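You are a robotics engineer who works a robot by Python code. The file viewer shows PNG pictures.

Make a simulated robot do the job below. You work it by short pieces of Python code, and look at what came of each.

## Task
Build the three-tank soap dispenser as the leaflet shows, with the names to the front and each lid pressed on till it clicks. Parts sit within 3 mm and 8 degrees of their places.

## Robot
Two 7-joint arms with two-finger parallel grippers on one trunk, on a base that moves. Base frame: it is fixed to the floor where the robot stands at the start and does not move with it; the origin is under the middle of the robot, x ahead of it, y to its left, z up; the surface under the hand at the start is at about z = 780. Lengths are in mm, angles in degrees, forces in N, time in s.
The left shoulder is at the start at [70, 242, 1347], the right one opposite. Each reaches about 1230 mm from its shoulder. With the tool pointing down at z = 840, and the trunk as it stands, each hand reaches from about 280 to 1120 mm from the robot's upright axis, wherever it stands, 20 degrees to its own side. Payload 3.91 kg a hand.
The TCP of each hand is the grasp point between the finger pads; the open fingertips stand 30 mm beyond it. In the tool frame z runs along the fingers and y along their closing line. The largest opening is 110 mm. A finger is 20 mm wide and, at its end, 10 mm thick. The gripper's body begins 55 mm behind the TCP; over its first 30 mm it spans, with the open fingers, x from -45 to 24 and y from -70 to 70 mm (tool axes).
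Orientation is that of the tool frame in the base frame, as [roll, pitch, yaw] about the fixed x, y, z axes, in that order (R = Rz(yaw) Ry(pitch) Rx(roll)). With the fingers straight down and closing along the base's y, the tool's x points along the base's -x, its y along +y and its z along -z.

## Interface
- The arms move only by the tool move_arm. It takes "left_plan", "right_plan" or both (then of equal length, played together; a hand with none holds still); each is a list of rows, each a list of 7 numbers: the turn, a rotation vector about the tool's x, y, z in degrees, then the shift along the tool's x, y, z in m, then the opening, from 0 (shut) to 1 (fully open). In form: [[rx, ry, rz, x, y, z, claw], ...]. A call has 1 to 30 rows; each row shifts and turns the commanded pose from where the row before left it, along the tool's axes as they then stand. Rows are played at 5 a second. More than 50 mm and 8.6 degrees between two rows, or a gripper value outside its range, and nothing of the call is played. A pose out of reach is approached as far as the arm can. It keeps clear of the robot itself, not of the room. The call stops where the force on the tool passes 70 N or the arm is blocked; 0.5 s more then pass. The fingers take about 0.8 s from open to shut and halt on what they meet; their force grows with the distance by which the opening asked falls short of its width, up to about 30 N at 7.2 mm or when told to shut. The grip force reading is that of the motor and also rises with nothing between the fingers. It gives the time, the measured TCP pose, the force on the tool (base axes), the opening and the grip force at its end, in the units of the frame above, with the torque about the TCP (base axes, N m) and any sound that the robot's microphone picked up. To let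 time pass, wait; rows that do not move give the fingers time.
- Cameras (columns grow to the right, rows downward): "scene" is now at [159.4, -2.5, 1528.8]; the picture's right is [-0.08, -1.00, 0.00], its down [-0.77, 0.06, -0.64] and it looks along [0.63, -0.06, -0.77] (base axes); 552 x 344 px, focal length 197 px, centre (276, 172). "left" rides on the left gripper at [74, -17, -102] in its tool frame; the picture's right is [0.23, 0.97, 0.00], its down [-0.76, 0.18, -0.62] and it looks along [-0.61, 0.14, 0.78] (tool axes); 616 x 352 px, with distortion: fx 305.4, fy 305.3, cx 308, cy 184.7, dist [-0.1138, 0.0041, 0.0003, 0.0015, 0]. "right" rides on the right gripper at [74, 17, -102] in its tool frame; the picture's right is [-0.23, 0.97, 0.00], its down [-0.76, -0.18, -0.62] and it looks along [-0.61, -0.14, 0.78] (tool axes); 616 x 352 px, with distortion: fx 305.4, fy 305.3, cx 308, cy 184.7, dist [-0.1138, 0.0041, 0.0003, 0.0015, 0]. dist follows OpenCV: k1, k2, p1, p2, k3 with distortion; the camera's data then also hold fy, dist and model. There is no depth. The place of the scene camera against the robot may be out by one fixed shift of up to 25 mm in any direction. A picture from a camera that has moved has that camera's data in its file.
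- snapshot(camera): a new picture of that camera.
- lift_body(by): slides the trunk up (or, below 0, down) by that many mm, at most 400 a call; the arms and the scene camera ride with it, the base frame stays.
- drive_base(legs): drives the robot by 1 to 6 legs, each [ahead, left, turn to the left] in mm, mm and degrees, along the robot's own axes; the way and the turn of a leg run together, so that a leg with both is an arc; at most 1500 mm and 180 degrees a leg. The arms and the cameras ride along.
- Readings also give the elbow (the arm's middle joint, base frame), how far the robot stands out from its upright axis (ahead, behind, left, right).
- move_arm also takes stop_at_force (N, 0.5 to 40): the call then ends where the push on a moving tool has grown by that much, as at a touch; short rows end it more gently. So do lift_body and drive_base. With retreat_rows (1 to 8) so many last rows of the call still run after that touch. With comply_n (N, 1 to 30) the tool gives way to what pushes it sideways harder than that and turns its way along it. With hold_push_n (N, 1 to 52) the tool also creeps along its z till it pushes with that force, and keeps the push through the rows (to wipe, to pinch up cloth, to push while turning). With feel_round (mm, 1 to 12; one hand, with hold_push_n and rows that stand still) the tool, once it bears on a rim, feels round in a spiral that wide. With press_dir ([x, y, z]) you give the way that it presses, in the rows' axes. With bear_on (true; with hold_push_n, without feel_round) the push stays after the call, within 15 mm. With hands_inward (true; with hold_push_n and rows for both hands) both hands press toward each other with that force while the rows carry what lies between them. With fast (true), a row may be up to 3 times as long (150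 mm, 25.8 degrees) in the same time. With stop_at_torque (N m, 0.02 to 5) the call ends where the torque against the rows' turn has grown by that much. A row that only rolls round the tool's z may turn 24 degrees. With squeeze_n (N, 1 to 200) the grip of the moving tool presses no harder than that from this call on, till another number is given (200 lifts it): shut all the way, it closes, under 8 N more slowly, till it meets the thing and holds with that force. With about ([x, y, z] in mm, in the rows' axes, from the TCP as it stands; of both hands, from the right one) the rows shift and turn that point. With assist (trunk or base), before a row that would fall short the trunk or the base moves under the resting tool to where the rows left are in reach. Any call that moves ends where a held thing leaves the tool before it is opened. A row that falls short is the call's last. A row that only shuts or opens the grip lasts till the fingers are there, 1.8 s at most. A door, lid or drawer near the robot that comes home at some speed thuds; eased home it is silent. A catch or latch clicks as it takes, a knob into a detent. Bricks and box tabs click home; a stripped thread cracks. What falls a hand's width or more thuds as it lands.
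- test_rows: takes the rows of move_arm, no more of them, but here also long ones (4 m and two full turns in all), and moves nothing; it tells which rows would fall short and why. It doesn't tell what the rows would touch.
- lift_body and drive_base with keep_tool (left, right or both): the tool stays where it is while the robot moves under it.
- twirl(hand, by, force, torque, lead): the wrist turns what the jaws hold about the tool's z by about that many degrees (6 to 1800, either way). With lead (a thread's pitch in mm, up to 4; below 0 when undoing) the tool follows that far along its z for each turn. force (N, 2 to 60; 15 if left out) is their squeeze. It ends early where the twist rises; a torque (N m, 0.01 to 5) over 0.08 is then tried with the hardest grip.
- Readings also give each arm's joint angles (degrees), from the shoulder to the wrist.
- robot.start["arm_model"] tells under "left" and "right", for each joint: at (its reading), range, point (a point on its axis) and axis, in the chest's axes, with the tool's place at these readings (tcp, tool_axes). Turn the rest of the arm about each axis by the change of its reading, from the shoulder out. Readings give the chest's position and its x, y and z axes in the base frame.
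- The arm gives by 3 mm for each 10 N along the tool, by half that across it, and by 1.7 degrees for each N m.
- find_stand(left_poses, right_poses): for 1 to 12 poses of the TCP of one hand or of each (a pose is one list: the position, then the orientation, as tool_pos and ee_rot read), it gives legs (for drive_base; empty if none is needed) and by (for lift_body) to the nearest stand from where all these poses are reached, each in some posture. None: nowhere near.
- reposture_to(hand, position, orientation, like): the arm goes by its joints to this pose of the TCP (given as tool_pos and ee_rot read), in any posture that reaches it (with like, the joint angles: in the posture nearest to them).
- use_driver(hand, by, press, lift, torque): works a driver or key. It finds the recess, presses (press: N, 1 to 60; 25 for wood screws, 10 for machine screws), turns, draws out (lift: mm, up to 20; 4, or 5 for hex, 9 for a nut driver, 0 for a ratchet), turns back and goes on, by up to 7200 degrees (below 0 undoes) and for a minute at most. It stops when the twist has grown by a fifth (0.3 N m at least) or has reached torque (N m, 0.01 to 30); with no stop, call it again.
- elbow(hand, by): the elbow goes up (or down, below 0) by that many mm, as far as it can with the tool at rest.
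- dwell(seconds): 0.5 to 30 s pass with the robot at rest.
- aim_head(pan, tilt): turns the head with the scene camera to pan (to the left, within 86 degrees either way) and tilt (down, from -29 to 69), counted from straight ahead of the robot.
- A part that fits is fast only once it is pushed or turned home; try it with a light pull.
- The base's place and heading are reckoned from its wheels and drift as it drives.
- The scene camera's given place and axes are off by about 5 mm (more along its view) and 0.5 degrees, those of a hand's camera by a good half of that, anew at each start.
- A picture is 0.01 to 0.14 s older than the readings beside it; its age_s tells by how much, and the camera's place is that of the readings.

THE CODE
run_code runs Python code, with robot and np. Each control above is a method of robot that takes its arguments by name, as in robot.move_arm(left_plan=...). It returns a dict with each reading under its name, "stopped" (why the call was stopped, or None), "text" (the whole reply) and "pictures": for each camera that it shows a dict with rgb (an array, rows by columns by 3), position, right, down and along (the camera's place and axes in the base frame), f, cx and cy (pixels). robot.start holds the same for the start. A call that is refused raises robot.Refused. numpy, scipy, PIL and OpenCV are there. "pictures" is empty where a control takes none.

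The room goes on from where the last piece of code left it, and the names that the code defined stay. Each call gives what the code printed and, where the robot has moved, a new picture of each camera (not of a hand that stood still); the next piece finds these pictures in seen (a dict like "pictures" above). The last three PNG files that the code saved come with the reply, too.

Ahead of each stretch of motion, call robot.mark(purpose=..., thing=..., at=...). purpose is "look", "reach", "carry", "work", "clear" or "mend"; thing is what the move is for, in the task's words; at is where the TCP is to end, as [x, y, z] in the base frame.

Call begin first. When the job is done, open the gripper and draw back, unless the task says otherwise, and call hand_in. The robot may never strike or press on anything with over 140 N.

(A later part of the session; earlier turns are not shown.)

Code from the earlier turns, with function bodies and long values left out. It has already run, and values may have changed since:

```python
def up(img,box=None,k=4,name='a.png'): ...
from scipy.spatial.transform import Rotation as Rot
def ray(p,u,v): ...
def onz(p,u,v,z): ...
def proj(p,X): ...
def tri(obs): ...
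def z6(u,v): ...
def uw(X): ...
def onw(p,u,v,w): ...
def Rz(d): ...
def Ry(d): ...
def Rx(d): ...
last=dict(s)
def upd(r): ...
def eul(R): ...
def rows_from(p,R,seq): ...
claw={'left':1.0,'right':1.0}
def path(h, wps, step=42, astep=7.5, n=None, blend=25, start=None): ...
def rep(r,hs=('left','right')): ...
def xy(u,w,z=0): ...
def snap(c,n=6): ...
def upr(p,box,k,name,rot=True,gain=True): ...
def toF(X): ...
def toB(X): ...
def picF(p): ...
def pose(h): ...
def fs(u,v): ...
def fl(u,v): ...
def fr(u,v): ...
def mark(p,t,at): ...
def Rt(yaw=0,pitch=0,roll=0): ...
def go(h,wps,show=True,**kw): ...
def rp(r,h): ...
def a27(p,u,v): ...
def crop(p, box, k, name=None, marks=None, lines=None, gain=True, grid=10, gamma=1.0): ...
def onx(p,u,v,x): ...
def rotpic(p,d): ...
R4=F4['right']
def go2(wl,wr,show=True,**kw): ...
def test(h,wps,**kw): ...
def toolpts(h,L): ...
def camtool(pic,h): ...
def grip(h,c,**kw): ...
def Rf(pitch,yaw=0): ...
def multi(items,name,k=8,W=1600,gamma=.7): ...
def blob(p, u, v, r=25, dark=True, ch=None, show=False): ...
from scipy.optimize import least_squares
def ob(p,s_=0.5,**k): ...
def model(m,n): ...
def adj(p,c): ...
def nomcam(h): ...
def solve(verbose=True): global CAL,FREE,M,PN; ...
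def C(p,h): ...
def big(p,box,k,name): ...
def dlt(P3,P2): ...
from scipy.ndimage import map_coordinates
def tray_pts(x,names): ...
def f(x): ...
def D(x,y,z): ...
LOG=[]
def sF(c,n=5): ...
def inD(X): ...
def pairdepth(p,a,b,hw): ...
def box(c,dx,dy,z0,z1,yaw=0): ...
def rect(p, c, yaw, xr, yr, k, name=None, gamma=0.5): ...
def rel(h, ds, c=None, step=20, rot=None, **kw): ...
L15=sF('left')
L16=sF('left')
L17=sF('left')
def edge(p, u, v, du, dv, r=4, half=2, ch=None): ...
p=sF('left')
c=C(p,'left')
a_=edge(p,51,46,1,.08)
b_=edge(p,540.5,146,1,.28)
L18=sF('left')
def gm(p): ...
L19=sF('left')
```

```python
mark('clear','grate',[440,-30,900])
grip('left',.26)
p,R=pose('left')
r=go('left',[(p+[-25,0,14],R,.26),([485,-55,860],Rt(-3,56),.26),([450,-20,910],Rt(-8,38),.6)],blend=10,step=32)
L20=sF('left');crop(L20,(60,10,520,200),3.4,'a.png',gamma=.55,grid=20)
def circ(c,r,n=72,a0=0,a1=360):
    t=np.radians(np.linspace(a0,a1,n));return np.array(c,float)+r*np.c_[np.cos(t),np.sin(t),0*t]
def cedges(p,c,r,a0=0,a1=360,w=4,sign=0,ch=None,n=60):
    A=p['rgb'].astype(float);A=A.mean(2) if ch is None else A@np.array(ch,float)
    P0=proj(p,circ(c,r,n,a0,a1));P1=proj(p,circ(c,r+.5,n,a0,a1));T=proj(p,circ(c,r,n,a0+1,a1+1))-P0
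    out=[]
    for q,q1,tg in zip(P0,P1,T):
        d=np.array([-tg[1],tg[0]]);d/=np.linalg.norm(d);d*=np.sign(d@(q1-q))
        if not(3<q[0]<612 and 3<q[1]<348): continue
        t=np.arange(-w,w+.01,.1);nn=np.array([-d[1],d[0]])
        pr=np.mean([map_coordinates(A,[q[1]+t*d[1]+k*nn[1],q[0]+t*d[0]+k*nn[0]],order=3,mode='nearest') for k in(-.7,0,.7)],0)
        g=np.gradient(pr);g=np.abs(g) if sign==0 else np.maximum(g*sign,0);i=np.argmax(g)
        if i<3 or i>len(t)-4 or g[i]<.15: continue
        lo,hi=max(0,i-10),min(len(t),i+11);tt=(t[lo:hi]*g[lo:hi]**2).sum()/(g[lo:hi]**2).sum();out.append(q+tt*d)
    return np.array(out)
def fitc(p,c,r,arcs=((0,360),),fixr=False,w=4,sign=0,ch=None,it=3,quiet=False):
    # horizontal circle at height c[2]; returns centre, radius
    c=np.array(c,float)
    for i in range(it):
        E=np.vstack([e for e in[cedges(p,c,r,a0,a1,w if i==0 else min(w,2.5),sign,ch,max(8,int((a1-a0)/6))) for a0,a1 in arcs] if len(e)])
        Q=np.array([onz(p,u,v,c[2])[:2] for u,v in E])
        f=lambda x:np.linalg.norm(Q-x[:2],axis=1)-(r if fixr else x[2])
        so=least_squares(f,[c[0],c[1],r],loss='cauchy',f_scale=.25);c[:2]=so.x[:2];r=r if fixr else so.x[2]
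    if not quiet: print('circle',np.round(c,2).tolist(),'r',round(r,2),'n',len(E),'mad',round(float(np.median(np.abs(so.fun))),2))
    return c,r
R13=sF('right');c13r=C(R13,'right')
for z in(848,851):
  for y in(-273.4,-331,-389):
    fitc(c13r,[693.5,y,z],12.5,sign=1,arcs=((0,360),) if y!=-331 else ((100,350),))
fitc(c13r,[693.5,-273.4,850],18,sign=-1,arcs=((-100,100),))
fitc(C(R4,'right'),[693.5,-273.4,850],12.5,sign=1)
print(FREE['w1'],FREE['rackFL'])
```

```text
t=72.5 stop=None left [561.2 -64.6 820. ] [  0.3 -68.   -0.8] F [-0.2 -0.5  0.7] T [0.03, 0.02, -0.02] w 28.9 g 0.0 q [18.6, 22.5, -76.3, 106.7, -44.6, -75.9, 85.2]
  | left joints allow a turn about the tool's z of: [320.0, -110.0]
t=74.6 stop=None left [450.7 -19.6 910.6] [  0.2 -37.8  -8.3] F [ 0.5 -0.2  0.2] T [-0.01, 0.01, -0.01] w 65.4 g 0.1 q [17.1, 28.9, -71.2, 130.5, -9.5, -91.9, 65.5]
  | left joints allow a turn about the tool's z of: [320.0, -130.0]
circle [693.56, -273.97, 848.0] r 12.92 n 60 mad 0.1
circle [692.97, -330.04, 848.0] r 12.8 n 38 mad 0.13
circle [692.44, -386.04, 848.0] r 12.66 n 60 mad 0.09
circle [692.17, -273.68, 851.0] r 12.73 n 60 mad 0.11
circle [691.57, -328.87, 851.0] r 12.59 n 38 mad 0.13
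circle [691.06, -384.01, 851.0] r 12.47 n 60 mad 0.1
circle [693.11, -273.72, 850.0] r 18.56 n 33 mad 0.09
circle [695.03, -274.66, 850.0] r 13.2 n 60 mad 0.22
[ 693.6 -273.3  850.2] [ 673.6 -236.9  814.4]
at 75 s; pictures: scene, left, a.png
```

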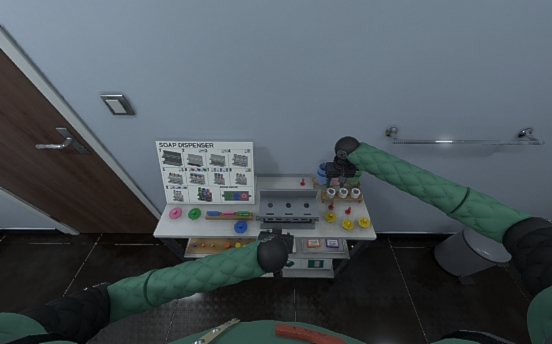

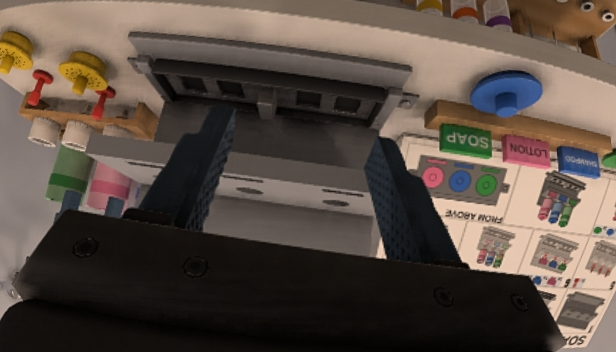

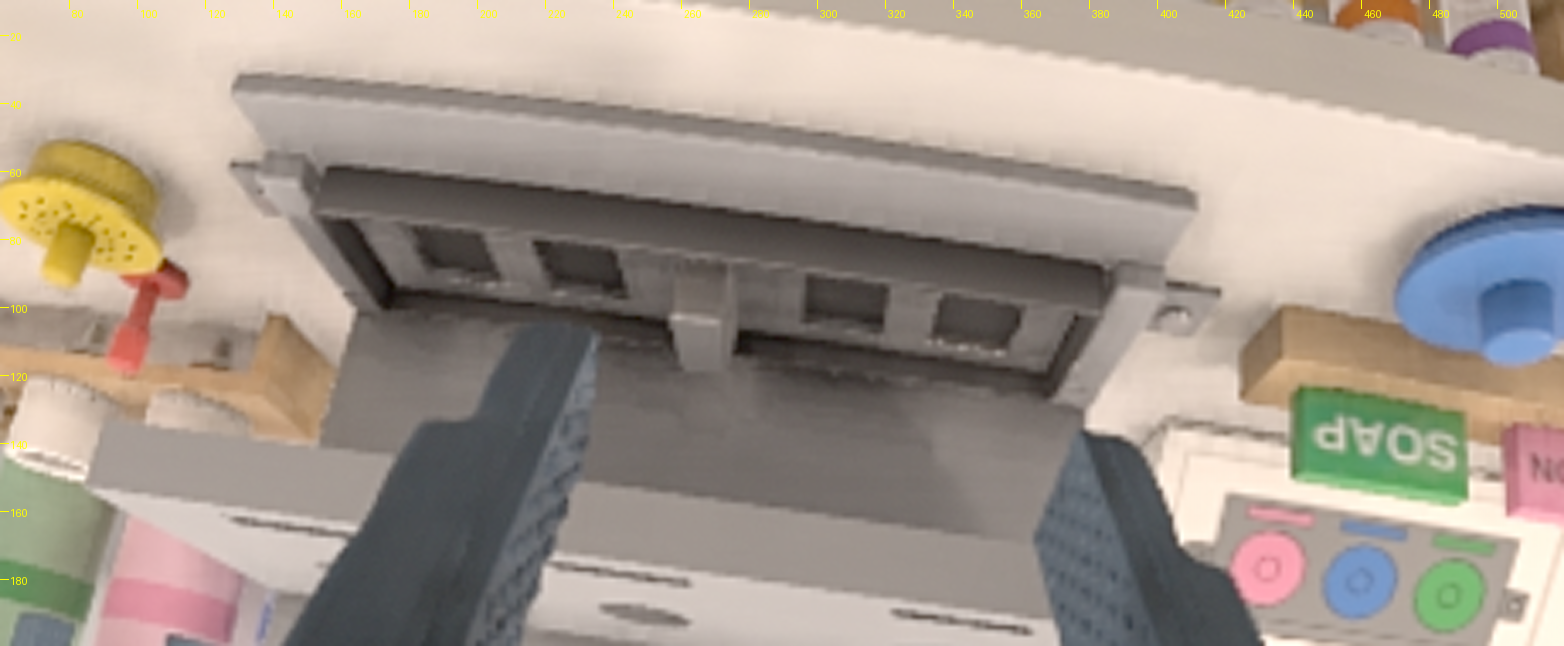

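```python
cn=adj(nomcam('right'),CAL['right'])
print('finger',[onx(cn,u,v,9.7) for u,v in[(366.5,106),(390,105),(399,129),(412,129),(449,197)]])
def regD(p,h,obs,prior=1.2):
    # shift of the picture's camera so that the frame's model fits its picked points
    c=C(p,h)
    def cam(x):
        q=adj(c,np.r_[0,0,0,x[3:]]);q['position']=q['position']+x[:3];return q
    f=lambda x:np.r_[np.concatenate([(proj(cam(x),model(M,n))[0]-uv)/.5 for n,uv in obs.items()]),x[:3]/prior,x[3:]/.15]
    so=least_squares(f,np.zeros(6),loss='soft_l1');print('reg',np.round(so.x,2).tolist(),np.round(so.fun[:-6]*.5,1).tolist());return cam(so.x)
multi([(L20,(118,25,165,80)),(L20,(370,58,425,110))],'a.png',k=14,gamma=.55)
W1=np.array([693.3,-273.7,849.5])
mark('reach','valve body',W1+[0,0,12])
wl=[([500,90,960],Rt(-45,15),.4),([598,266,905],Rt(-90),.3)]
wr=[(W1+[0,0,50],Rt(0),.41),(W1+[0,0,12],Rt(0),.41)]
r=go2(wl,wr,blend=15)
R14=sF('right');L21=sF('left');crop(C(R14,'right'),(190,50,430,240),5,'b.png',gamma=.8,lines=[circ(W1,18.5),circ(W1,12.8)])
```

```text
finger [array([ 9.7, 28.6, 30.6]), array([ 9.7, 39.1, 26.6]), array([ 9.7, 37.6,  3.6]), array([ 9.7, 42.4,  1.6]), array([  9.7,  42. , -39.9])]
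t=78.5 stop=None left [596.2 266.5 903.4] [ -0.1  -0.5 -90. ] F [-0.2 -0.4  0.2] T [0.01, 0.02, 0.0] w 33.7 g 0.0 q [42.9, 55.5, -71.1, 116.7, 57.7, -82.1, -31.4]
  | left joints allow a turn about the tool's z of: [150.0, -240.0]
  | right joints allow a turn about the tool's z of: [180.0, -230.0]
t=78.5 stop=None right [ 692.  -271.   861.6] [-0.2 -0.1  0.1] F [-0.3 -0.3  0. ] T [0.05, -0.02, 0.04] w 45.1 g 0.0 q [36.7, 46.9, -59.1, 102.1, 54.2, -85.3, 46.9]
  | left joints allow a turn about the tool's z of: [150.0, -240.0]
  | right joints allow a turn about the tool's z of: [180.0, -230.0]
at 79 s; pictures: scene, right, left, a.png, b.png
```

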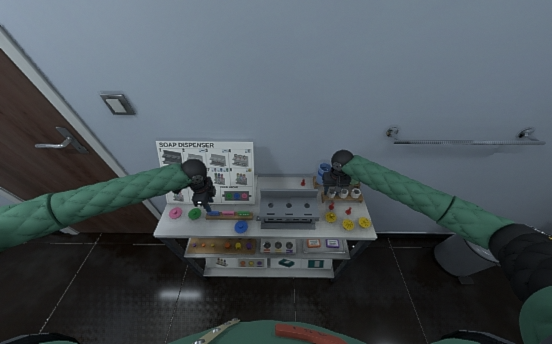

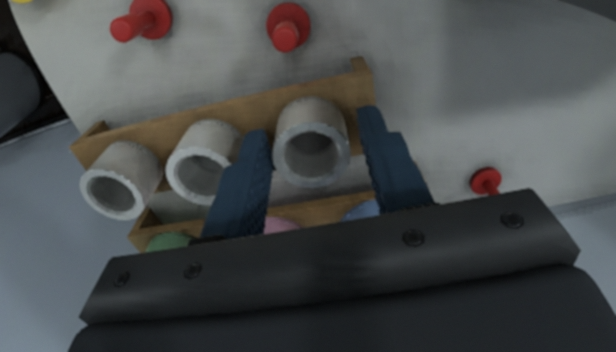

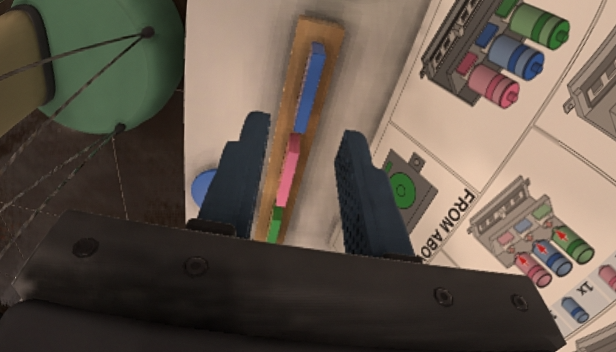

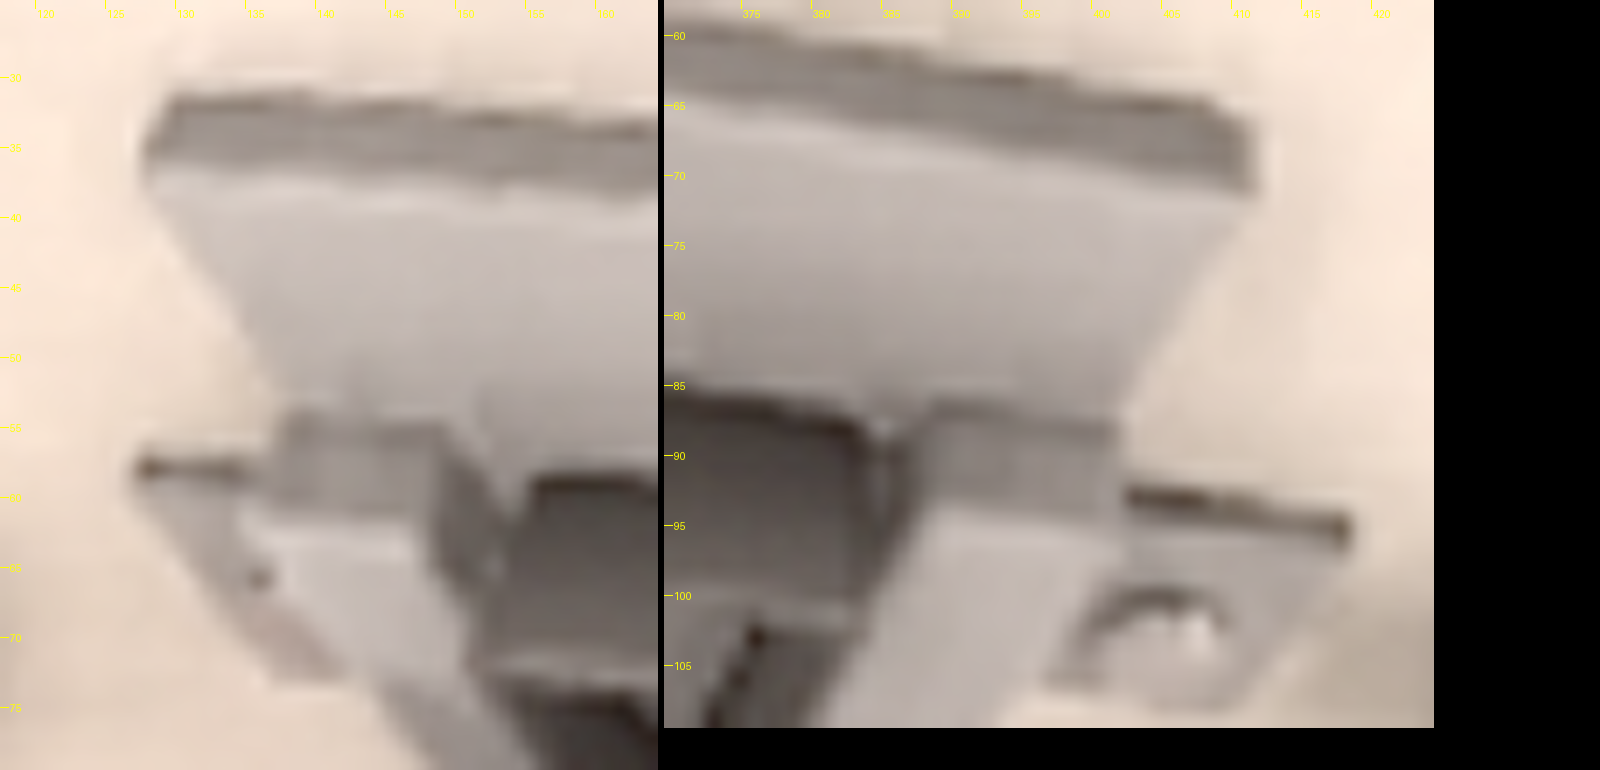

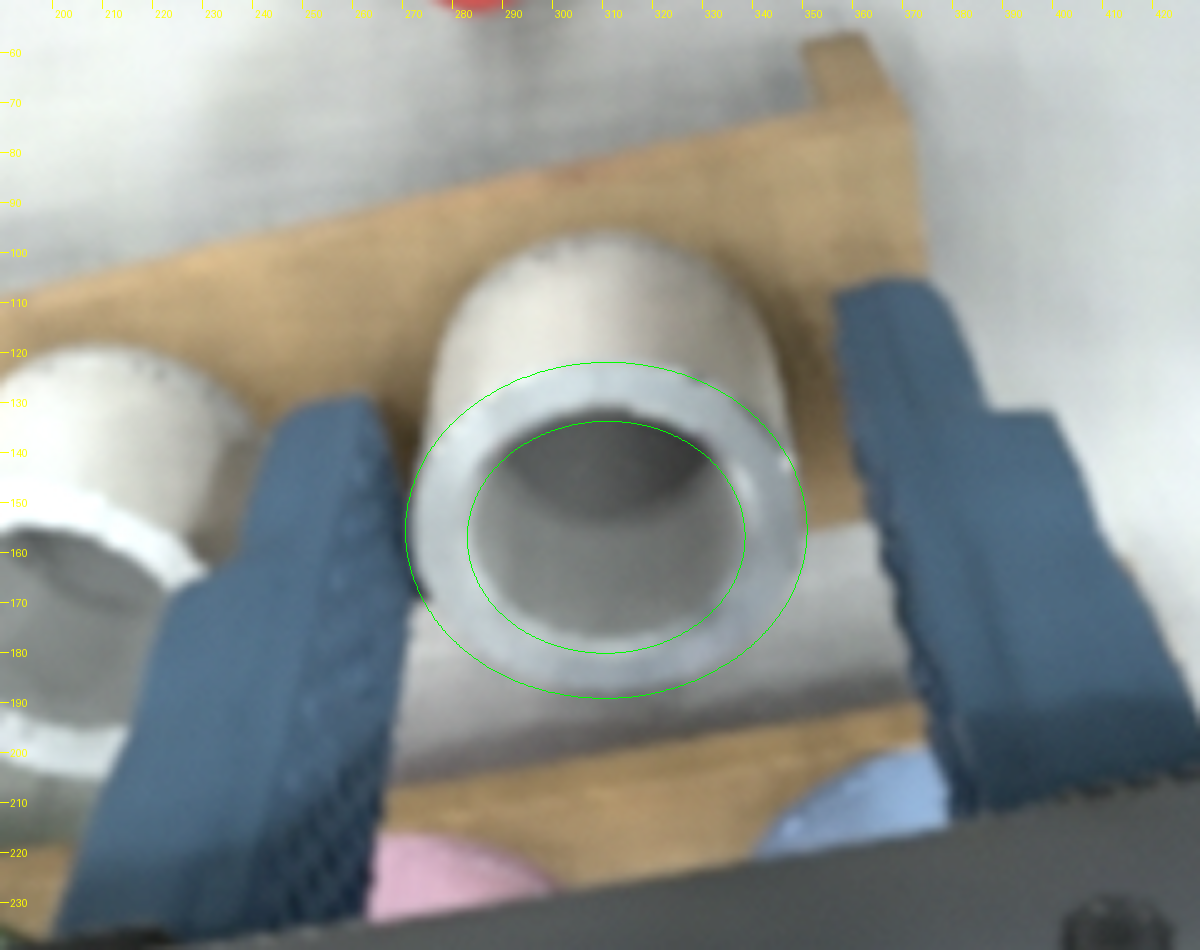

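```python
print({h:np.round(np.mean([v for c,v in LOG if c==h],0),2).tolist() for h in('left','right')},{h:np.round(np.std([v for c,v in LOG if c==h],0),2).tolist() for h in('left','right')},len(LOG))
def CT_(p):
    # calibrated camera, placed relative to the TCP (F axes, origin at the TCP)
    h=p['h'];cn=adj(nomcam(h),CAL[h]);q=dict(p);R=p['tR']
    q['position']=R@cn['position']
    for k in('right','down','along'): q[k]=R@cn[k]
    return q
t14=CT_(R14)
for z in(-11,-13,-15): fitc(t14,[0,0,z],12.8,sign=1)
t13=CT_(R13)
for z in(-85,-87): fitc(t13,[14,-4,z],12.8,sign=1)
print(R13['tp'],R14['tp'],R13['position']-R13['tR']@nomcam('right')['position'],R14['position']-R14['tR']@nomcam('right')['position'])
c20=regD(L20,'left',dict(apFRb=(125,31.2),apFR=(122.3,36.3),apFLb=(411.5,65.5),apFL=(412,71.3),rRi=(143,62),rRo=(129.5,60.7),rLi=(388.3,93.7),rLo=(402.5,95.5)))
zb=M['z0']+M['az']
print('rail bottoms',inD(onz(c20,138,54.3,zb)),inD(onz(c20,395,86.7,zb)),'tray bottom',inD(onz(c20,156,58.3,zb)),inD(onz(c20,378,86,zb)))
```

```text
{'left': [74.31, -16.75, -101.46], 'right': [72.98, 17.64, -101.73]} {'left': [0.9, 1.0, 0.89], 'right': [1.15, 0.68, 0.56]} 23
circle [-0.71, -1.1, -11.0] r 12.35 n 60 mad 0.13
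circle [0.57, -1.37, -13.0] r 12.56 n 60 mad 0.14
circle [1.84, -1.64, -15.0] r 12.77 n 60 mad 0.14
circle [13.7, -4.0, -85.0] r 12.76 n 60 mad 0.11
circle [14.63, -4.2, -87.0] r 12.89 n 60 mad 0.11
[ 679.8 -270.2  935.6] [ 692.  -271.   861.6] [ 678.6 -269.9  935.5] [ 691.9 -272.1  861.1]
reg [3.66, 0.65, -2.57, -0.01, 0.07, 0.14] [0.0, -1.4, 0.3, -0.6, 0.2, -0.7, -0.4, -0.0, -0.3, 0.5, 0.6, 0.7, 0.1, 0.1, -0.3, 0.6]
rail bottoms [ -26.1 -117.5 -106.2] [ -26.3  114.2 -106.2] tray bottom [ -22.2 -101.4 -106.2] [ -23.2   99.8 -106.2]
at 79 s; pictures: none, as the robot has not moved
```

```python
def shut(h,d=(0,0,0),c=0,**kw):
    R=pose(h)[1];t=(R.T@np.array(d,float))/1000
    rows=([[0,0,0,*t.tolist(),claw[h]]] if np.linalg.norm(d)>.3 else [])+[[0,0,0,0,0,0,c]]
    r=upd(robot.move_arm(**{h+'_plan':rows},**kw));claw[h]=c;rp(r,h);return r
shut('right',[0.3,-1.2,0])
HL,HM,HR=[model(M,n) for n in('hL','hM','hR')];print(HL,HM,HR)
mark('carry','valve body',HL+[0,0,47])
p,R=pose('right')
r=go('right',[(p+[0,0,62],Rt(0),0),([600,-235,990],Rt(0),0),(HL+[0,-25,98],Rt(0),0),(HL+[0,0,95],Rt(0),0)],blend=22)
R15=sF('right');L22=sF('left');crop(C(R15,'right'),(120,0,500,240),4,'a.png',gamma=.8,lines=[circ(HL,12),circ(HM,12)])
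```

```text
t=79.7 stop=None right [ 694.8 -272.8  861.6] [-0.3  0.   0.1] F [-0.7 -0.1  0.6] T [0.01, -0.02, 0.0] w 37.0 g 30.5 q [36.8, 47.0, -59.1, 101.9, 54.3, -85.5, 46.8]
  | right joints allow a turn about the tool's z of: [180.0, -230.0]
[590.6   8.9 891.2] [589.9 -66.1 891.2] [ 589.1 -141.   891.2]
t=83.2 stop=None right [589.8   8.3 988.7] [0.1 0.3 0.2] F [1.  1.  1.1] T [0.01, -0.01, 0.02] w 37.0 g 30.3 q [45.7, 28.1, -68.1, 116.5, 53.9, -103.6, 76.2]
  | right joints allow a turn about the tool's z of: [100.0, -260.0]
at 83 s; pictures: scene, right, a.png
```

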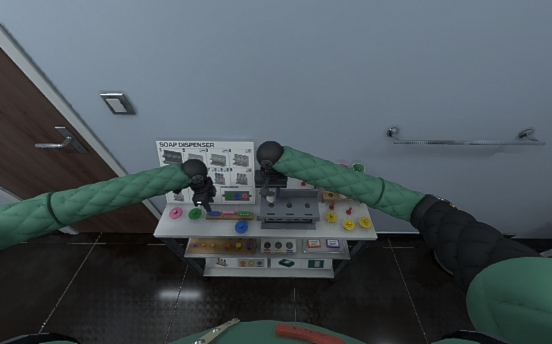

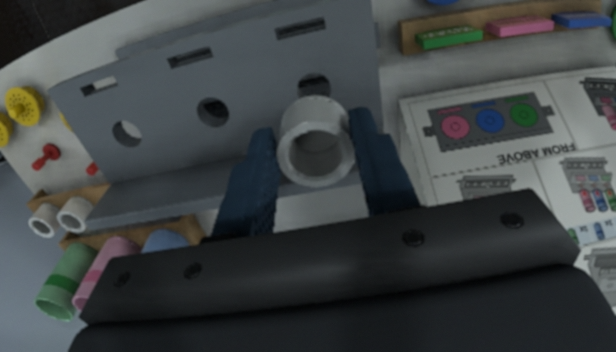

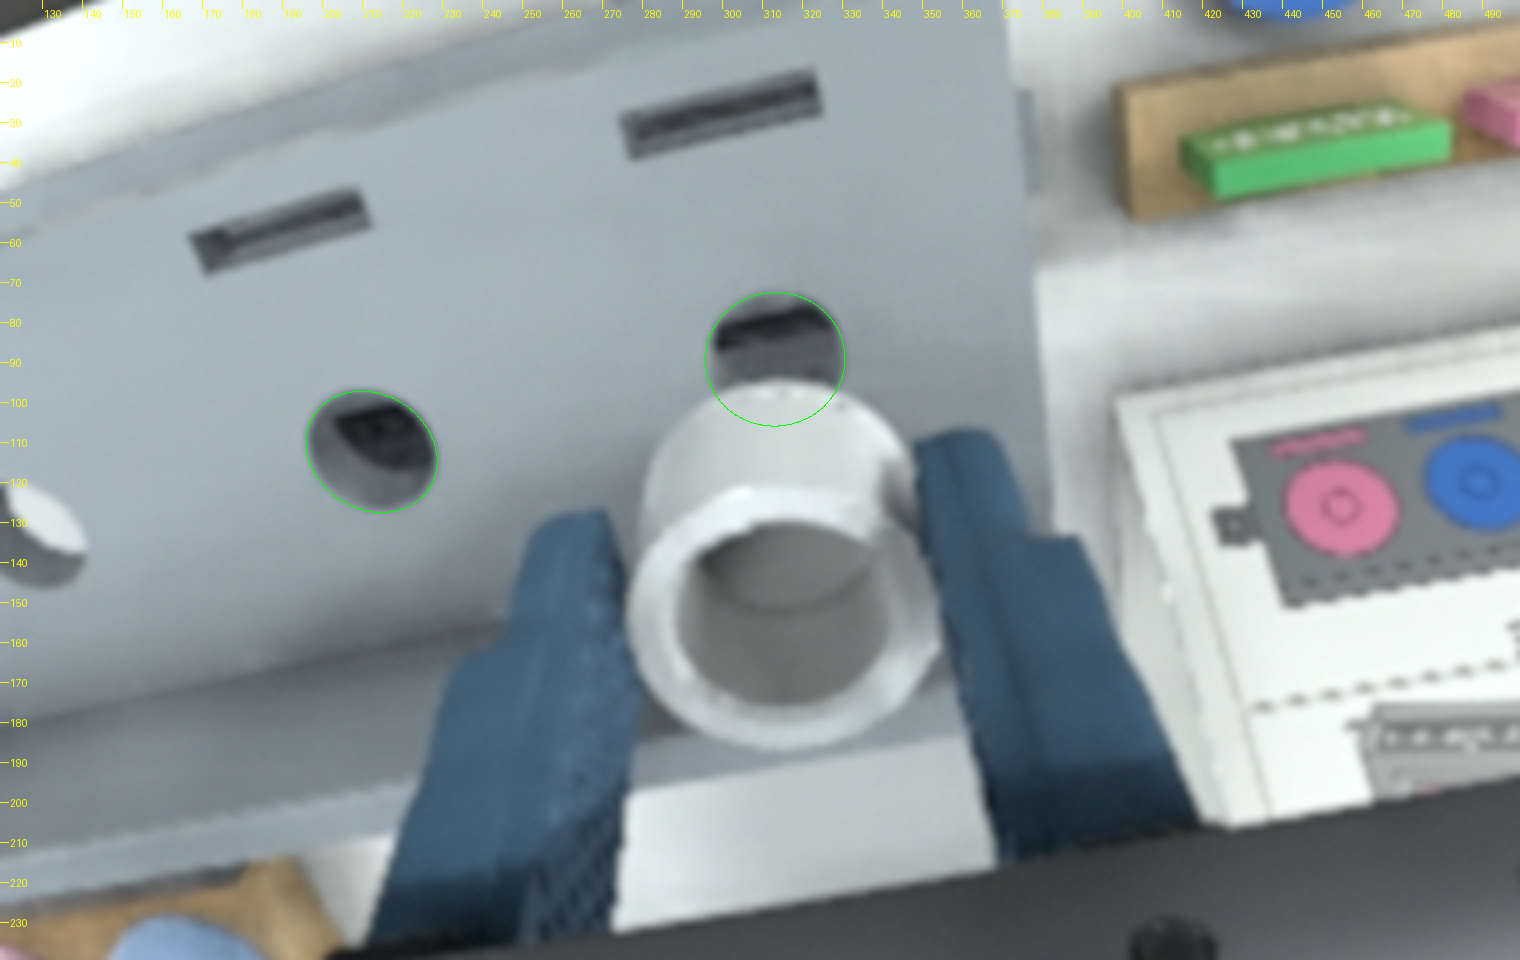

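```python
t15=CT_(R15);tp=R15['tp']
for dz in(-1.5,0,1.5):
    z=M['z0']-tp[2]+dz
    a_,_=fitc(t15,np.r_[(HL-tp)[:2],z],11.8,arcs=((95,265),),sign=1,w=3)
    b_,_=fitc(t15,np.r_[(HM-tp)[:2],z],11.8,sign=1,w=3)
    print('spacing',np.linalg.norm(a_-b_))
for z in(-13,-15,-17):
    fitc(t15,[0,0,z],12.8,sign=1);fitc(t15,[0,0,z],18.8,sign=-1,arcs=((-60,60),))
for z in(-44,-47,-50): fitc(t15,[0,0,z],19,fixr=False,arcs=((110,250),),w=5)
```

```text
circle [1.25, 1.63, -99.04] r 11.27 n 28 mad 0.08
circle [1.07, -74.18, -99.04] r 11.73 n 60 mad 0.07
spacing 75.81126218127227
circle [0.7, 1.72, -97.54] r 11.19 n 28 mad 0.08
circle [0.52, -73.52, -97.54] r 11.65 n 60 mad 0.07
spacing 75.24918980085327
circle [0.15, 1.81, -96.04] r 11.11 n 28 mad 0.08
circle [-0.03, -72.89, -96.04] r 11.56 n 60 mad 0.07
spacing 74.70122813786193
circle [0.26, 1.0, -13.0] r 12.64 n 57 mad 0.11
circle [1.25, 0.75, -13.0] r 18.17 n 20 mad 0.11
circle [1.51, 0.78, -15.0] r 12.86 n 57 mad 0.11
circle [2.49, 0.53, -15.0] r 18.49 n 20 mad 0.09
circle [2.76, 0.56, -17.0] r 13.07 n 57 mad 0.11
circle [3.99, 0.08, -17.0] r 18.48 n 12 mad 0.08
circle [2.49, 0.75, -44.0] r 18.65 n 23 mad 0.06
circle [-4.01, 0.04, -47.0] r 14.75 n 9 mad 0.38
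circle [-6.04, 1.39, -50.0] r 13.6 n 12 mad 0.47
at 83 s; pictures: none, as the robot has not moved
```

```python
r=rel('right',[[-2.6,1.3,-15],[0,0,-38]],step=5,stop_at_force=3,blend=3)
R16=sF('right');crop(C(R16,'right'),(120,0,500,240),4,'a.png',gamma=.8)
```

```text
t=85.6 stop=stopped in row 9 (right hand): the force on the tool changed by as much as was asked; the commanded pose now lies on the row's line, as far along as the tool got right [587.4   9.5 956.2] [0.1 0.3 0.2] F [-0.5  0.4 -0.5] T [0.0, -0.04, 0.01] w 37.0 g 29.5 q [43.9, 28.1, -69.3, 114.7, 51.5, -101.3, 75.1]
  | right joints allow a turn about the tool's z of: [110.0, -260.0]
  | stopped in row 9 (right hand): the force on the tool changed by as much as was asked; the commanded pose now lies on the row's line, as far along as the tool got
at 86 s; pictures: scene, right, a.png
```

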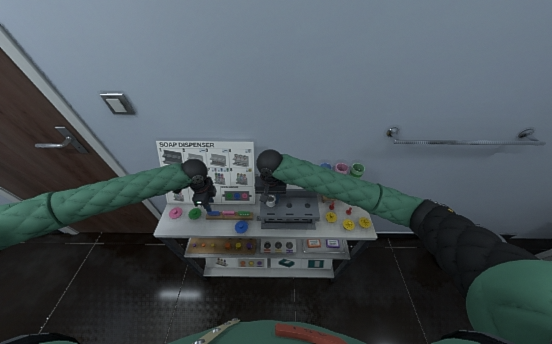

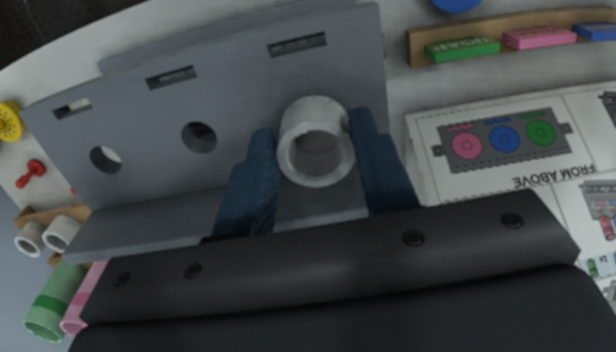

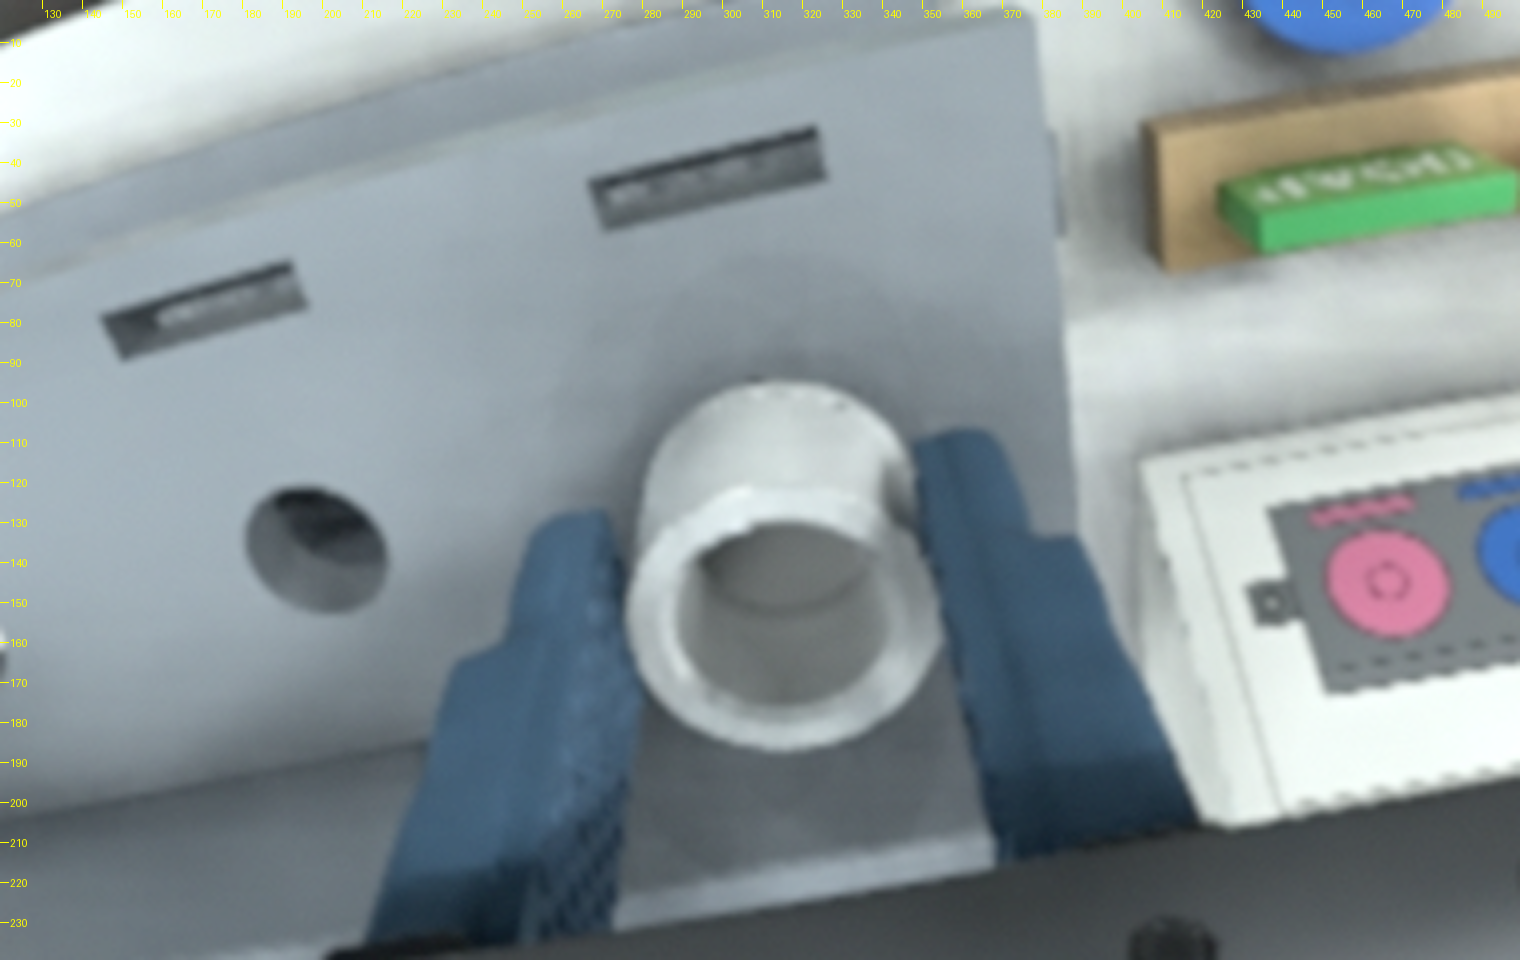

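```python
def ledges(p,A_,B_,w=3,sign=0,ch=None,n=8,out=None):
    A=p['rgb'].astype(float);A=A.mean(2) if ch is None else A@np.array(ch,float)
    X=np.linspace(A_,B_,n);P0=proj(p,X);T=proj(p,X+(np.array(B_)-A_)*.01)-P0;P1=proj(p,X+out*.3);res=[]
    for q,q1,tg in zip(P0,P1,T):
        d=np.array([-tg[1],tg[0]]);d/=np.linalg.norm(d);d*=np.sign(d@(q1-q))
        if not(3<q[0]<612 and 3<q[1]<348): continue
        t=np.arange(-w,w+.01,.1);nn=np.array([-d[1],d[0]])
        pr=np.mean([map_coordinates(A,[q[1]+t*d[1]+k*nn[1],q[0]+t*d[0]+k*nn[0]],order=3,mode='nearest') for k in(-.7,0,.7)],0)
        g=np.gradient(pr);g=np.abs(g) if sign==0 else np.maximum(g*sign,0);i=np.argmax(g)
        if i<3 or i>len(t)-4 or g[i]<.15: continue
        lo,hi=max(0,i-10),min(len(t),i+11);tt=(t[lo:hi]*g[lo:hi]**2).sum()/(g[lo:hi]**2).sum();res.append(q+tt*d)
    return res
def shelf(p,slots='LMR',holes='',w=4,quiet=False,zs=1.0):
    # where the shelf's middle hole lies relative to the TCP, from slots and holes in this picture
    t=CT_(p);x0=np.r_[np.array([M['x0'],M['y0'],M['z0']])-p['tp'],M['yaw'],0];x=x0.copy();Y={'L':75,'M':0,'R':-75}
    for it in range(3):
        Rr=Rz(x[3]);E=[]
        for k in slots:
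            c=np.array([M['sx'],Y[k],0])
            for ax,sg,hl,hw,n in((0,1,M['sw'],M['sl']-2,10),(0,-1,M['sw'],M['sl']-2,10),(1,1,M['sl'],M['sw']-1.5,4),(1,-1,M['sl'],M['sw']-1.5,4)):
                o=np.eye(3)[ax]*sg;a=np.eye(3)[1-ax]
                for q in ledges(t,x[:3]+Rr@(c+o*hl-a*hw),x[:3]+Rr@(c+o*hl+a*hw),w if it==0 else 2,1,None,n,Rr@o): E.append((ray(t,*q),'s',c,o,hl))
        for k in holes:
            c=np.array([0,Y[k],0.])
            for q in cedges(t,x[:3]+Rr@c,11.65,0,360,w if it==0 else 2,1,None,36): E.append((ray(t,*q),'h',c,None,11.65))
        def f(x):
            Rr=Rz(x[3]);o_=[]
            for (o,d),k,c,n_,hl in E:
                X=(o+d*(x[2]-o[2])/d[2]-x[:3])@Rr-c
                o_.append(((X@n_ if k=='s' else np.linalg.norm(X))-hl-x[4])/.25)
            return np.r_[o_,(x[2]-x0[2])/zs,(x[3]-x0[3])/.2,x[4]/.2]
        so=least_squares(f,x,loss='cauchy');x=so.x
    if not quiet: print('shelf rel',np.round(x,2).tolist(),'d',np.round(x-x0,2).tolist(),'n',len(E),'mad',round(float(np.median(np.abs(so.fun)))*.25,2))
    return lambda dx,dy,dz=0:x[:3]+Rz(x[3])@[dx,dy,dz]
for p in(R15,R16):
    S=shelf(p,'LM','M');print(S(0,75));S=shelf(p,'LMR','MR');print(S(0,75))
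```

```text
shelf rel [0.6, -73.61, -97.8, -0.52, -0.0] d [0.56, 0.75, -0.26, 0.05, -0.0] n 91 mad 0.07
[  1.3   1.4 -97.8]
shelf rel [0.68, -73.72, -98.19, -0.52, -0.01] d [0.64, 0.64, -0.65, 0.04, -0.01] n 135 mad 0.08
[  1.4   1.3 -98.2]
shelf rel [2.7, -75.32, -64.66, -0.53, -0.02] d [0.22, 0.21, 0.37, 0.03, -0.02] n 92 mad 0.06
[  3.4  -0.3 -64.7]
shelf rel [2.8, -75.45, -65.07, -0.53, -0.03] d [0.32, 0.08, -0.04, 0.03, -0.03] n 140 mad 0.07
[  3.5  -0.5 -65.1]
at 86 s; pictures: none, as the robot has not moved
```

```python
def feel(h,n=8,rad=3,rows=2,**kw):
    r=upd(robot.move_arm(**{h+'_plan':[[0,0,0,0,0,0,claw[h]]]*rows},hold_push_n=n,feel_round=rad,**kw));rp(r,h);return r
r=feel('right',8,3)
R17=sF('right');S=shelf(R17,'LM','M');print(S(0,75))
crop(C(R17,'right'),(120,0,500,240),4,'a.png',gamma=.8)
```

```text
t=103.6 stop=None right [584.4   9.4 939.2] [ 0.2 -0.8  1.3] F [-1.7 -7.9  6.4] T [-0.31, -0.02, -0.05] w 37.0 g 29.7 q [42.5, 27.9, -69.5, 114.1, 48.8, -100.2, 73.3]
  | right joints allow a turn about the tool's z of: [120.0, -270.0]
  | the right tool went since the first touch: [-0.4, 2.1, -0.8]
shelf rel [5.09, -75.77, -47.99, -0.62, 0.01] d [-0.34, -0.26, 0.05, -0.06, 0.01] n 87 mad 0.07
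[  5.9  -0.8 -48. ]
at 104 s; pictures: scene, right, a.png
```

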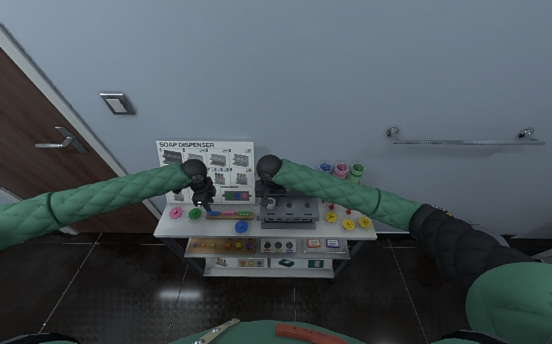

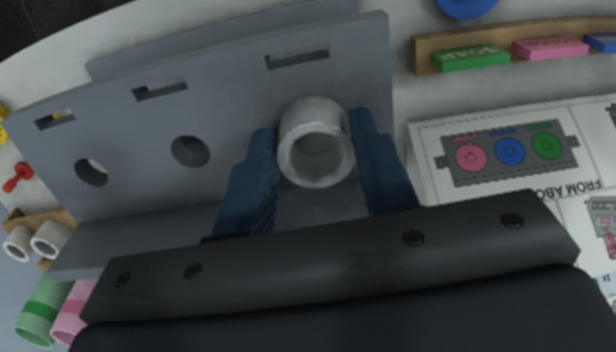

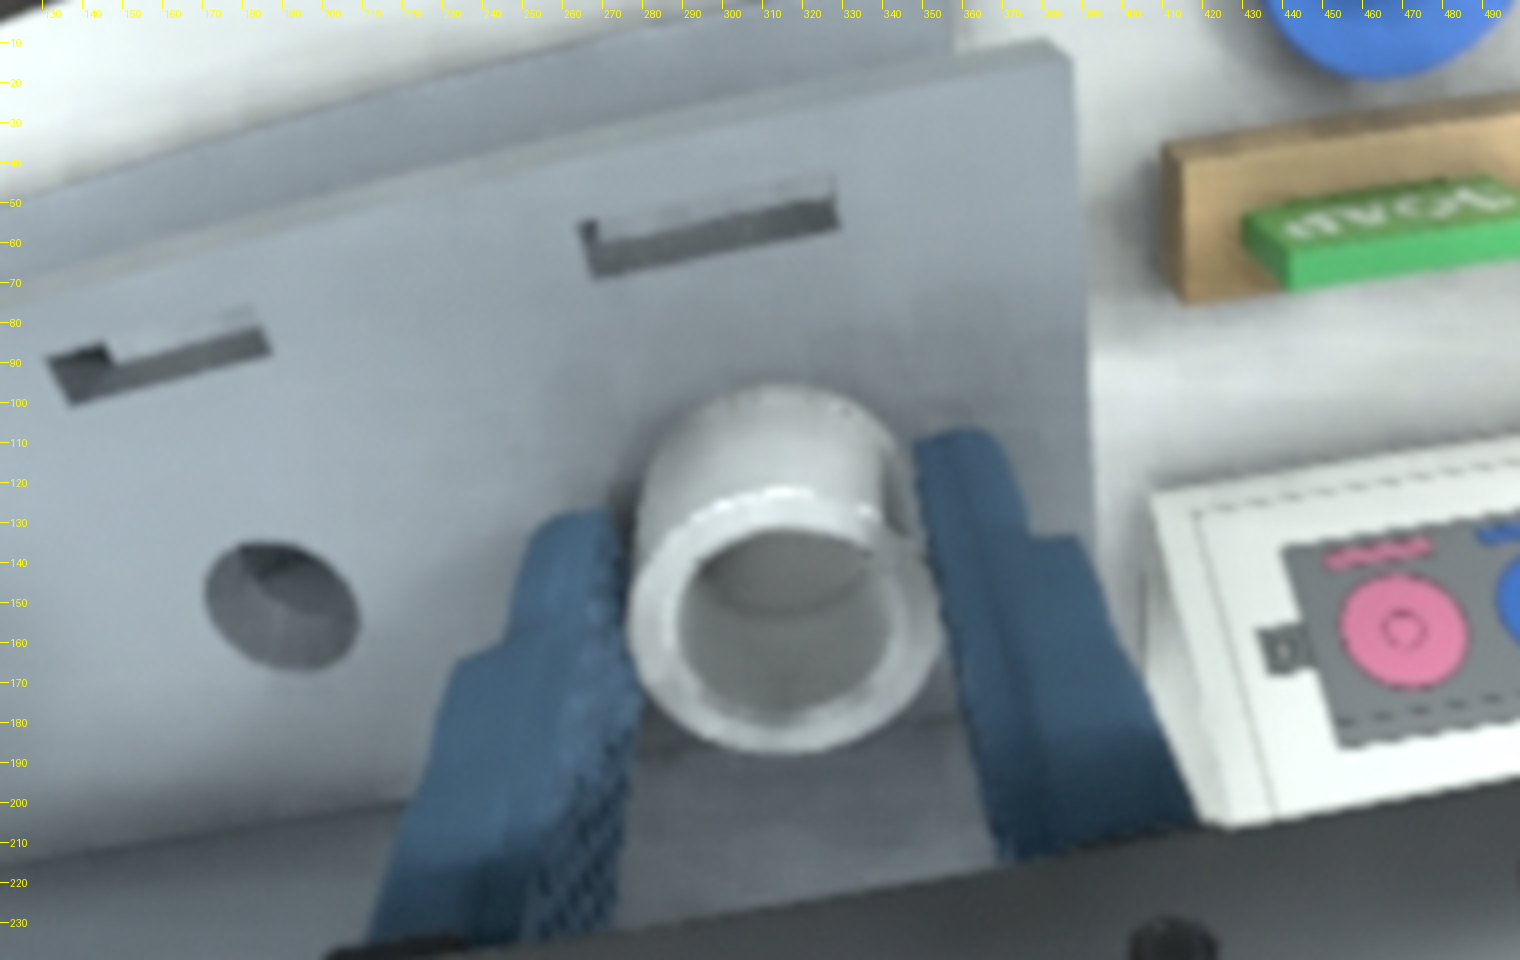

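```python
def fixpose(h,p,S=None):
    # better estimate of the TCP from both readings (and from the shelf in the picture)
    a_=p['tp'];b_=p['position']-p['tR']@nomcam(h)['position'];e=(a_+b_)/2
    if S is not None: e=.25*e+.75*(np.array([M['x0'],M['y0'],M['z0']])-S(0,0))
    last[h+'_tool_pos']=toB(e).tolist();return e
mark('clear','valve body',HL+[0,0,100])
grip('right',.42)
p=sF('right');print(fixpose('right',p,shelf(p,'LM','M')))
W2=np.array([694.7,-331.2,844.4]);W3=np.array([694.2,-388.2,844.4])
mark('reach','valve body',W2+[0,0,14])
q,R=pose('right')
r=go('right',[(q+[0,0,45],Rt(0),.42),([600,-230,985],Rt(0),.42),(W2+[0,0,75],Rt(0),.42),(W2+[0,0,14],Rt(0),.42)],blend=20)
R18=sF('right');t=CT_(R18);fitc(t,[0,0,-14],13.1,sign=1);crop(R18,(120,0,500,240),3,'a.png',gamma=.8)
```

```text
t=105.1 stop=None right [584.5   9.2 939.6] [-0.1 -0.7  1.3] F [-0.1  0.2  0.2] T [0.01, 0.02, 0.01] w 45.7 g 0.0 q [42.5, 28.0, -69.5, 114.2, 48.9, -100.4, 73.3]
  | right joints allow a turn about the tool's z of: [120.0, -260.0]
shelf rel [4.97, -75.6, -48.09, -0.59, 0.01] d [-0.36, -0.36, 0.34, -0.02, 0.01] n 86 mad 0.06
[584.8   9.4 939.1]
t=108.9 stop=None right [ 696.1 -328.8  850.4] [ 0.7 -0.2  0.3] F [-0.6 -0.3 -0.6] T [-0.03, 0.03, 0.02] w 45.7 g 0.1 q [37.2, 51.3, -60.4, 100.0, 57.5, -80.3, 42.6]
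  | right joints allow a turn about the tool's z of: [190.0, -220.0]
circle [0.04, -1.97, -14.0] r 14.12 n 26 mad 0.38
at 109 s; pictures: scene, right, a.png
```

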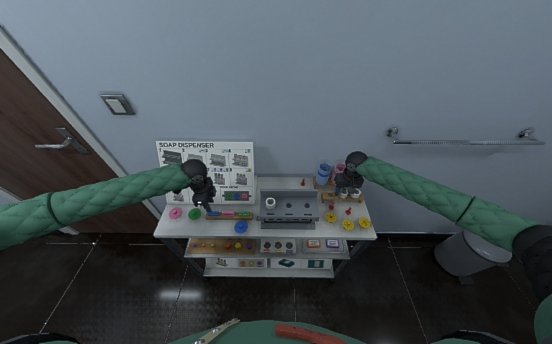

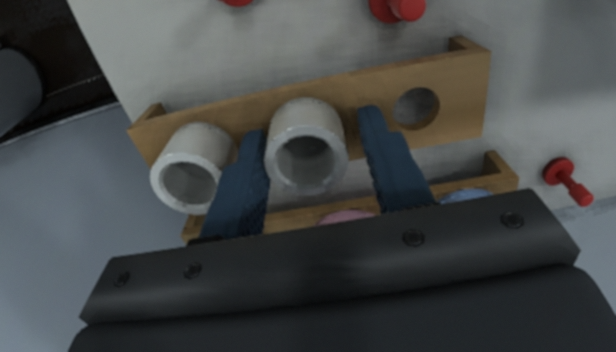

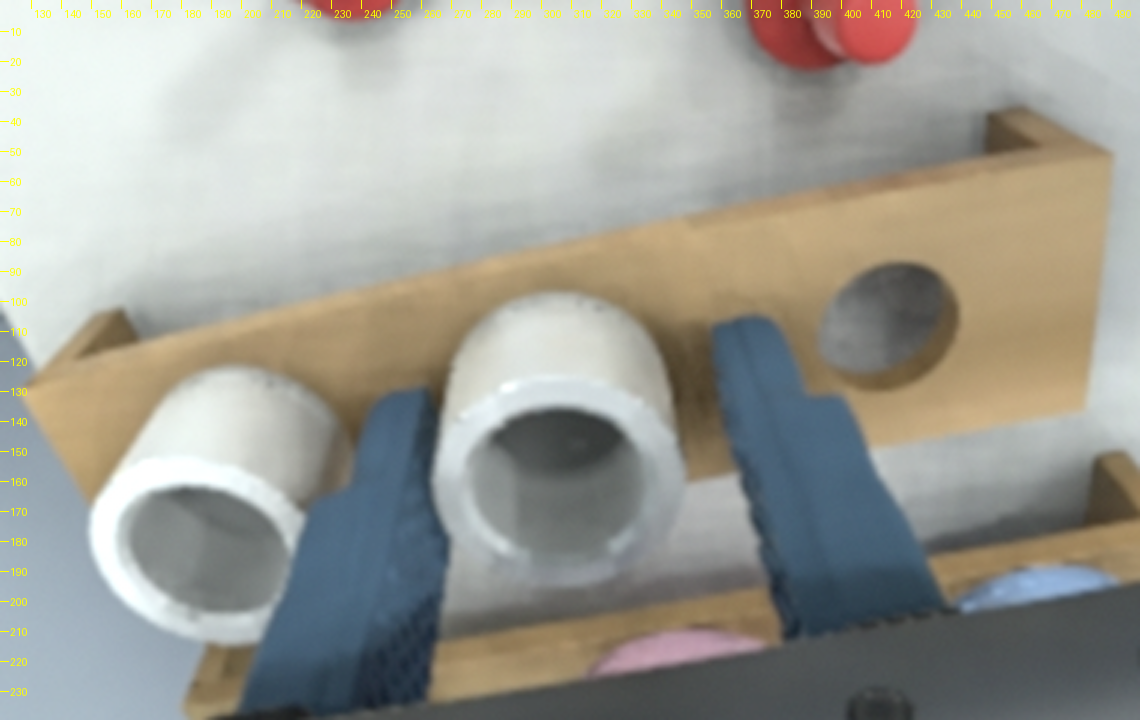

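```python
cw,_=fitc(t,[-1,-3,-6],13.1,sign=1,w=6);cw,_=fitc(t,cw,13.1,sign=1)
# track the commanded orientation, so that reading noise and joint friction do not bend long paths
CMD={h:pose(h) for h in('left','right')}
def blendR(A,B,f): return A@Rot.from_rotvec(Rot.from_matrix(A.T@B).as_rotvec()*f).as_matrix()
def go(h,wps,show=True,**kw):
    pk={k:kw.pop(k) for k in('step','astep','n','blend') if k in kw}
    rows=path(h,wps,start=CMD[h],**pk);assert len(rows)<=30,len(rows)
    r=upd(robot.move_arm(**{h+'_plan':rows},**kw));claw[h]=wps[-1][2];after(h,r,wps[-1][0],wps[-1][1],kw)
    if show: rp(r,h)
    return r
def after(h,r,p,R,kw={}):
    mp,mR=pose(h)
    if r['stopped'] or 'hold_push_n' in kw or 'comply_n' in kw: CMD[h]=(mp,R)
    else:
        CMD[h]=(.5*np.array(p,float)+.5*mp,blendR(R,mR,.25))
        if np.linalg.norm(mp-p)>3: print('  !! off by',mp-p)
def go2(wl,wr,show=True,**kw):
    pk={k:kw.pop(k) for k in('step','astep','blend') if k in kw}
    n=max(len(path('left',wl,start=CMD['left'],**pk)),len(path('right',wr,start=CMD['right'],**pk)));assert n<=30,n
    r=upd(robot.move_arm(left_plan=path('left',wl,n=n,start=CMD['left'],**pk),right_plan=path('right',wr,n=n,start=CMD['right'],**pk),**kw));claw['left']=wl[-1][2];claw['right']=wr[-1][2]
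    after('left',r,*wl[-1][:2],kw);after('right',r,*wr[-1][:2],kw)
    if show: rp(r,'left');rp(r,'right')
    return r
def test(h,wps,**kw): print(robot.test_rows(**{h+'_plan':path(h,wps,start=CMD[h],**kw)})['text'])
def rel(h,ds,c=None,step=20,rot=None,**kw):
    p,R=CMD[h];c=claw[h] if c is None else c;w=[];q=p.copy()
    for d in ds: q=q+np.array(d,float);w.append((q.copy(),R if rot is None else rot@R,c))
    return go(h,w,step=step,**kw)
def shut(h,d=(0,0,0),c=0,R2=None,**kw):
    p,R=CMD[h];R2=R if R2 is None else R2
    rows=(rows_from(p,R,[(p+np.array(d,float),R2,claw[h])]) if np.linalg.norm(d)>.3 else [])+[[0,0,0,0,0,0,c]]
    r=upd(robot.move_arm(**{h+'_plan':rows},**kw));claw[h]=c;CMD[h]=(p+np.array(d,float),R2);rp(r,h);return r
def fixpose(h,p,S=None):
    a_=p['tp'];b_=p['position']-p['tR']@nomcam(h)['position'];e=(a_+b_+CMD[h][0])/3
    if S is not None: e=.25*e+.75*(np.array([M['x0'],M['y0'],M['z0']])-S(0,0))
    CMD[h]=(e,CMD[h][1]);return e
shut('right',[cw[0],cw[1]-.5,8],R2=Rt(0))
mark('carry','valve body',HM+[0,0,45])
q=CMD['right'][0]
r=go('right',[(q+[0,0,60],Rt(0),0),([600,-245,985],Rt(0),0),(HM+[0,-25,88],Rt(0),0),(HM+[0,0,80],Rt(0),0)],blend=20)
R19=sF('right');t=CT_(R19);S=shelf(R19,'LMR','R');print(S(0,0))
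for z in(-12,-14,-16): fitc(t,[0,0,z],13.1,sign=1)
crop(R19,(120,0,500,240),3,'a.png',gamma=.8)
```

```text
circle [-1.54, -3.13, -6.0] r 12.95 n 57 mad 0.12
circle [-1.54, -3.12, -6.0] r 12.95 n 56 mad 0.11
t=110.1 stop=None right [ 693.4 -332.8  857.8] [ 0.1 -0.  -0.5] F [ 0.4 -0.3  0.7] T [-0.07, 0.01, -0.03] w 37.0 g 30.4 q [37.3, 51.9, -60.1, 100.7, 57.5, -81.3, 43.6]
  | right joints allow a turn about the tool's z of: [190.0, -220.0]
t=113.0 stop=None right [592.  -64.8 972.1] [ 0.1 -0.  -0.5] F [-0.6  0.4  0.1] T [0.0, -0.02, 0.0] w 37.0 g 30.3 q [42.1, 35.1, -65.0, 118.5, 53.2, -101.2, 71.5]
  | right joints allow a turn about the tool's z of: [110.0, -260.0]
shelf rel [-1.89, -1.28, -80.48, -0.66, 0.01] d [0.19, -0.03, 0.46, -0.1, 0.01] n 99 mad 0.07
[ -1.9  -1.3 -80.5]
circle [-0.21, 0.74, -12.0] r 12.92 n 58 mad 0.13
circle [1.05, 0.5, -14.0] r 13.14 n 58 mad 0.13
circle [2.32, 0.26, -16.0] r 13.36 n 58 mad 0.13
at 113 s; pictures: scene, right, a.png
```

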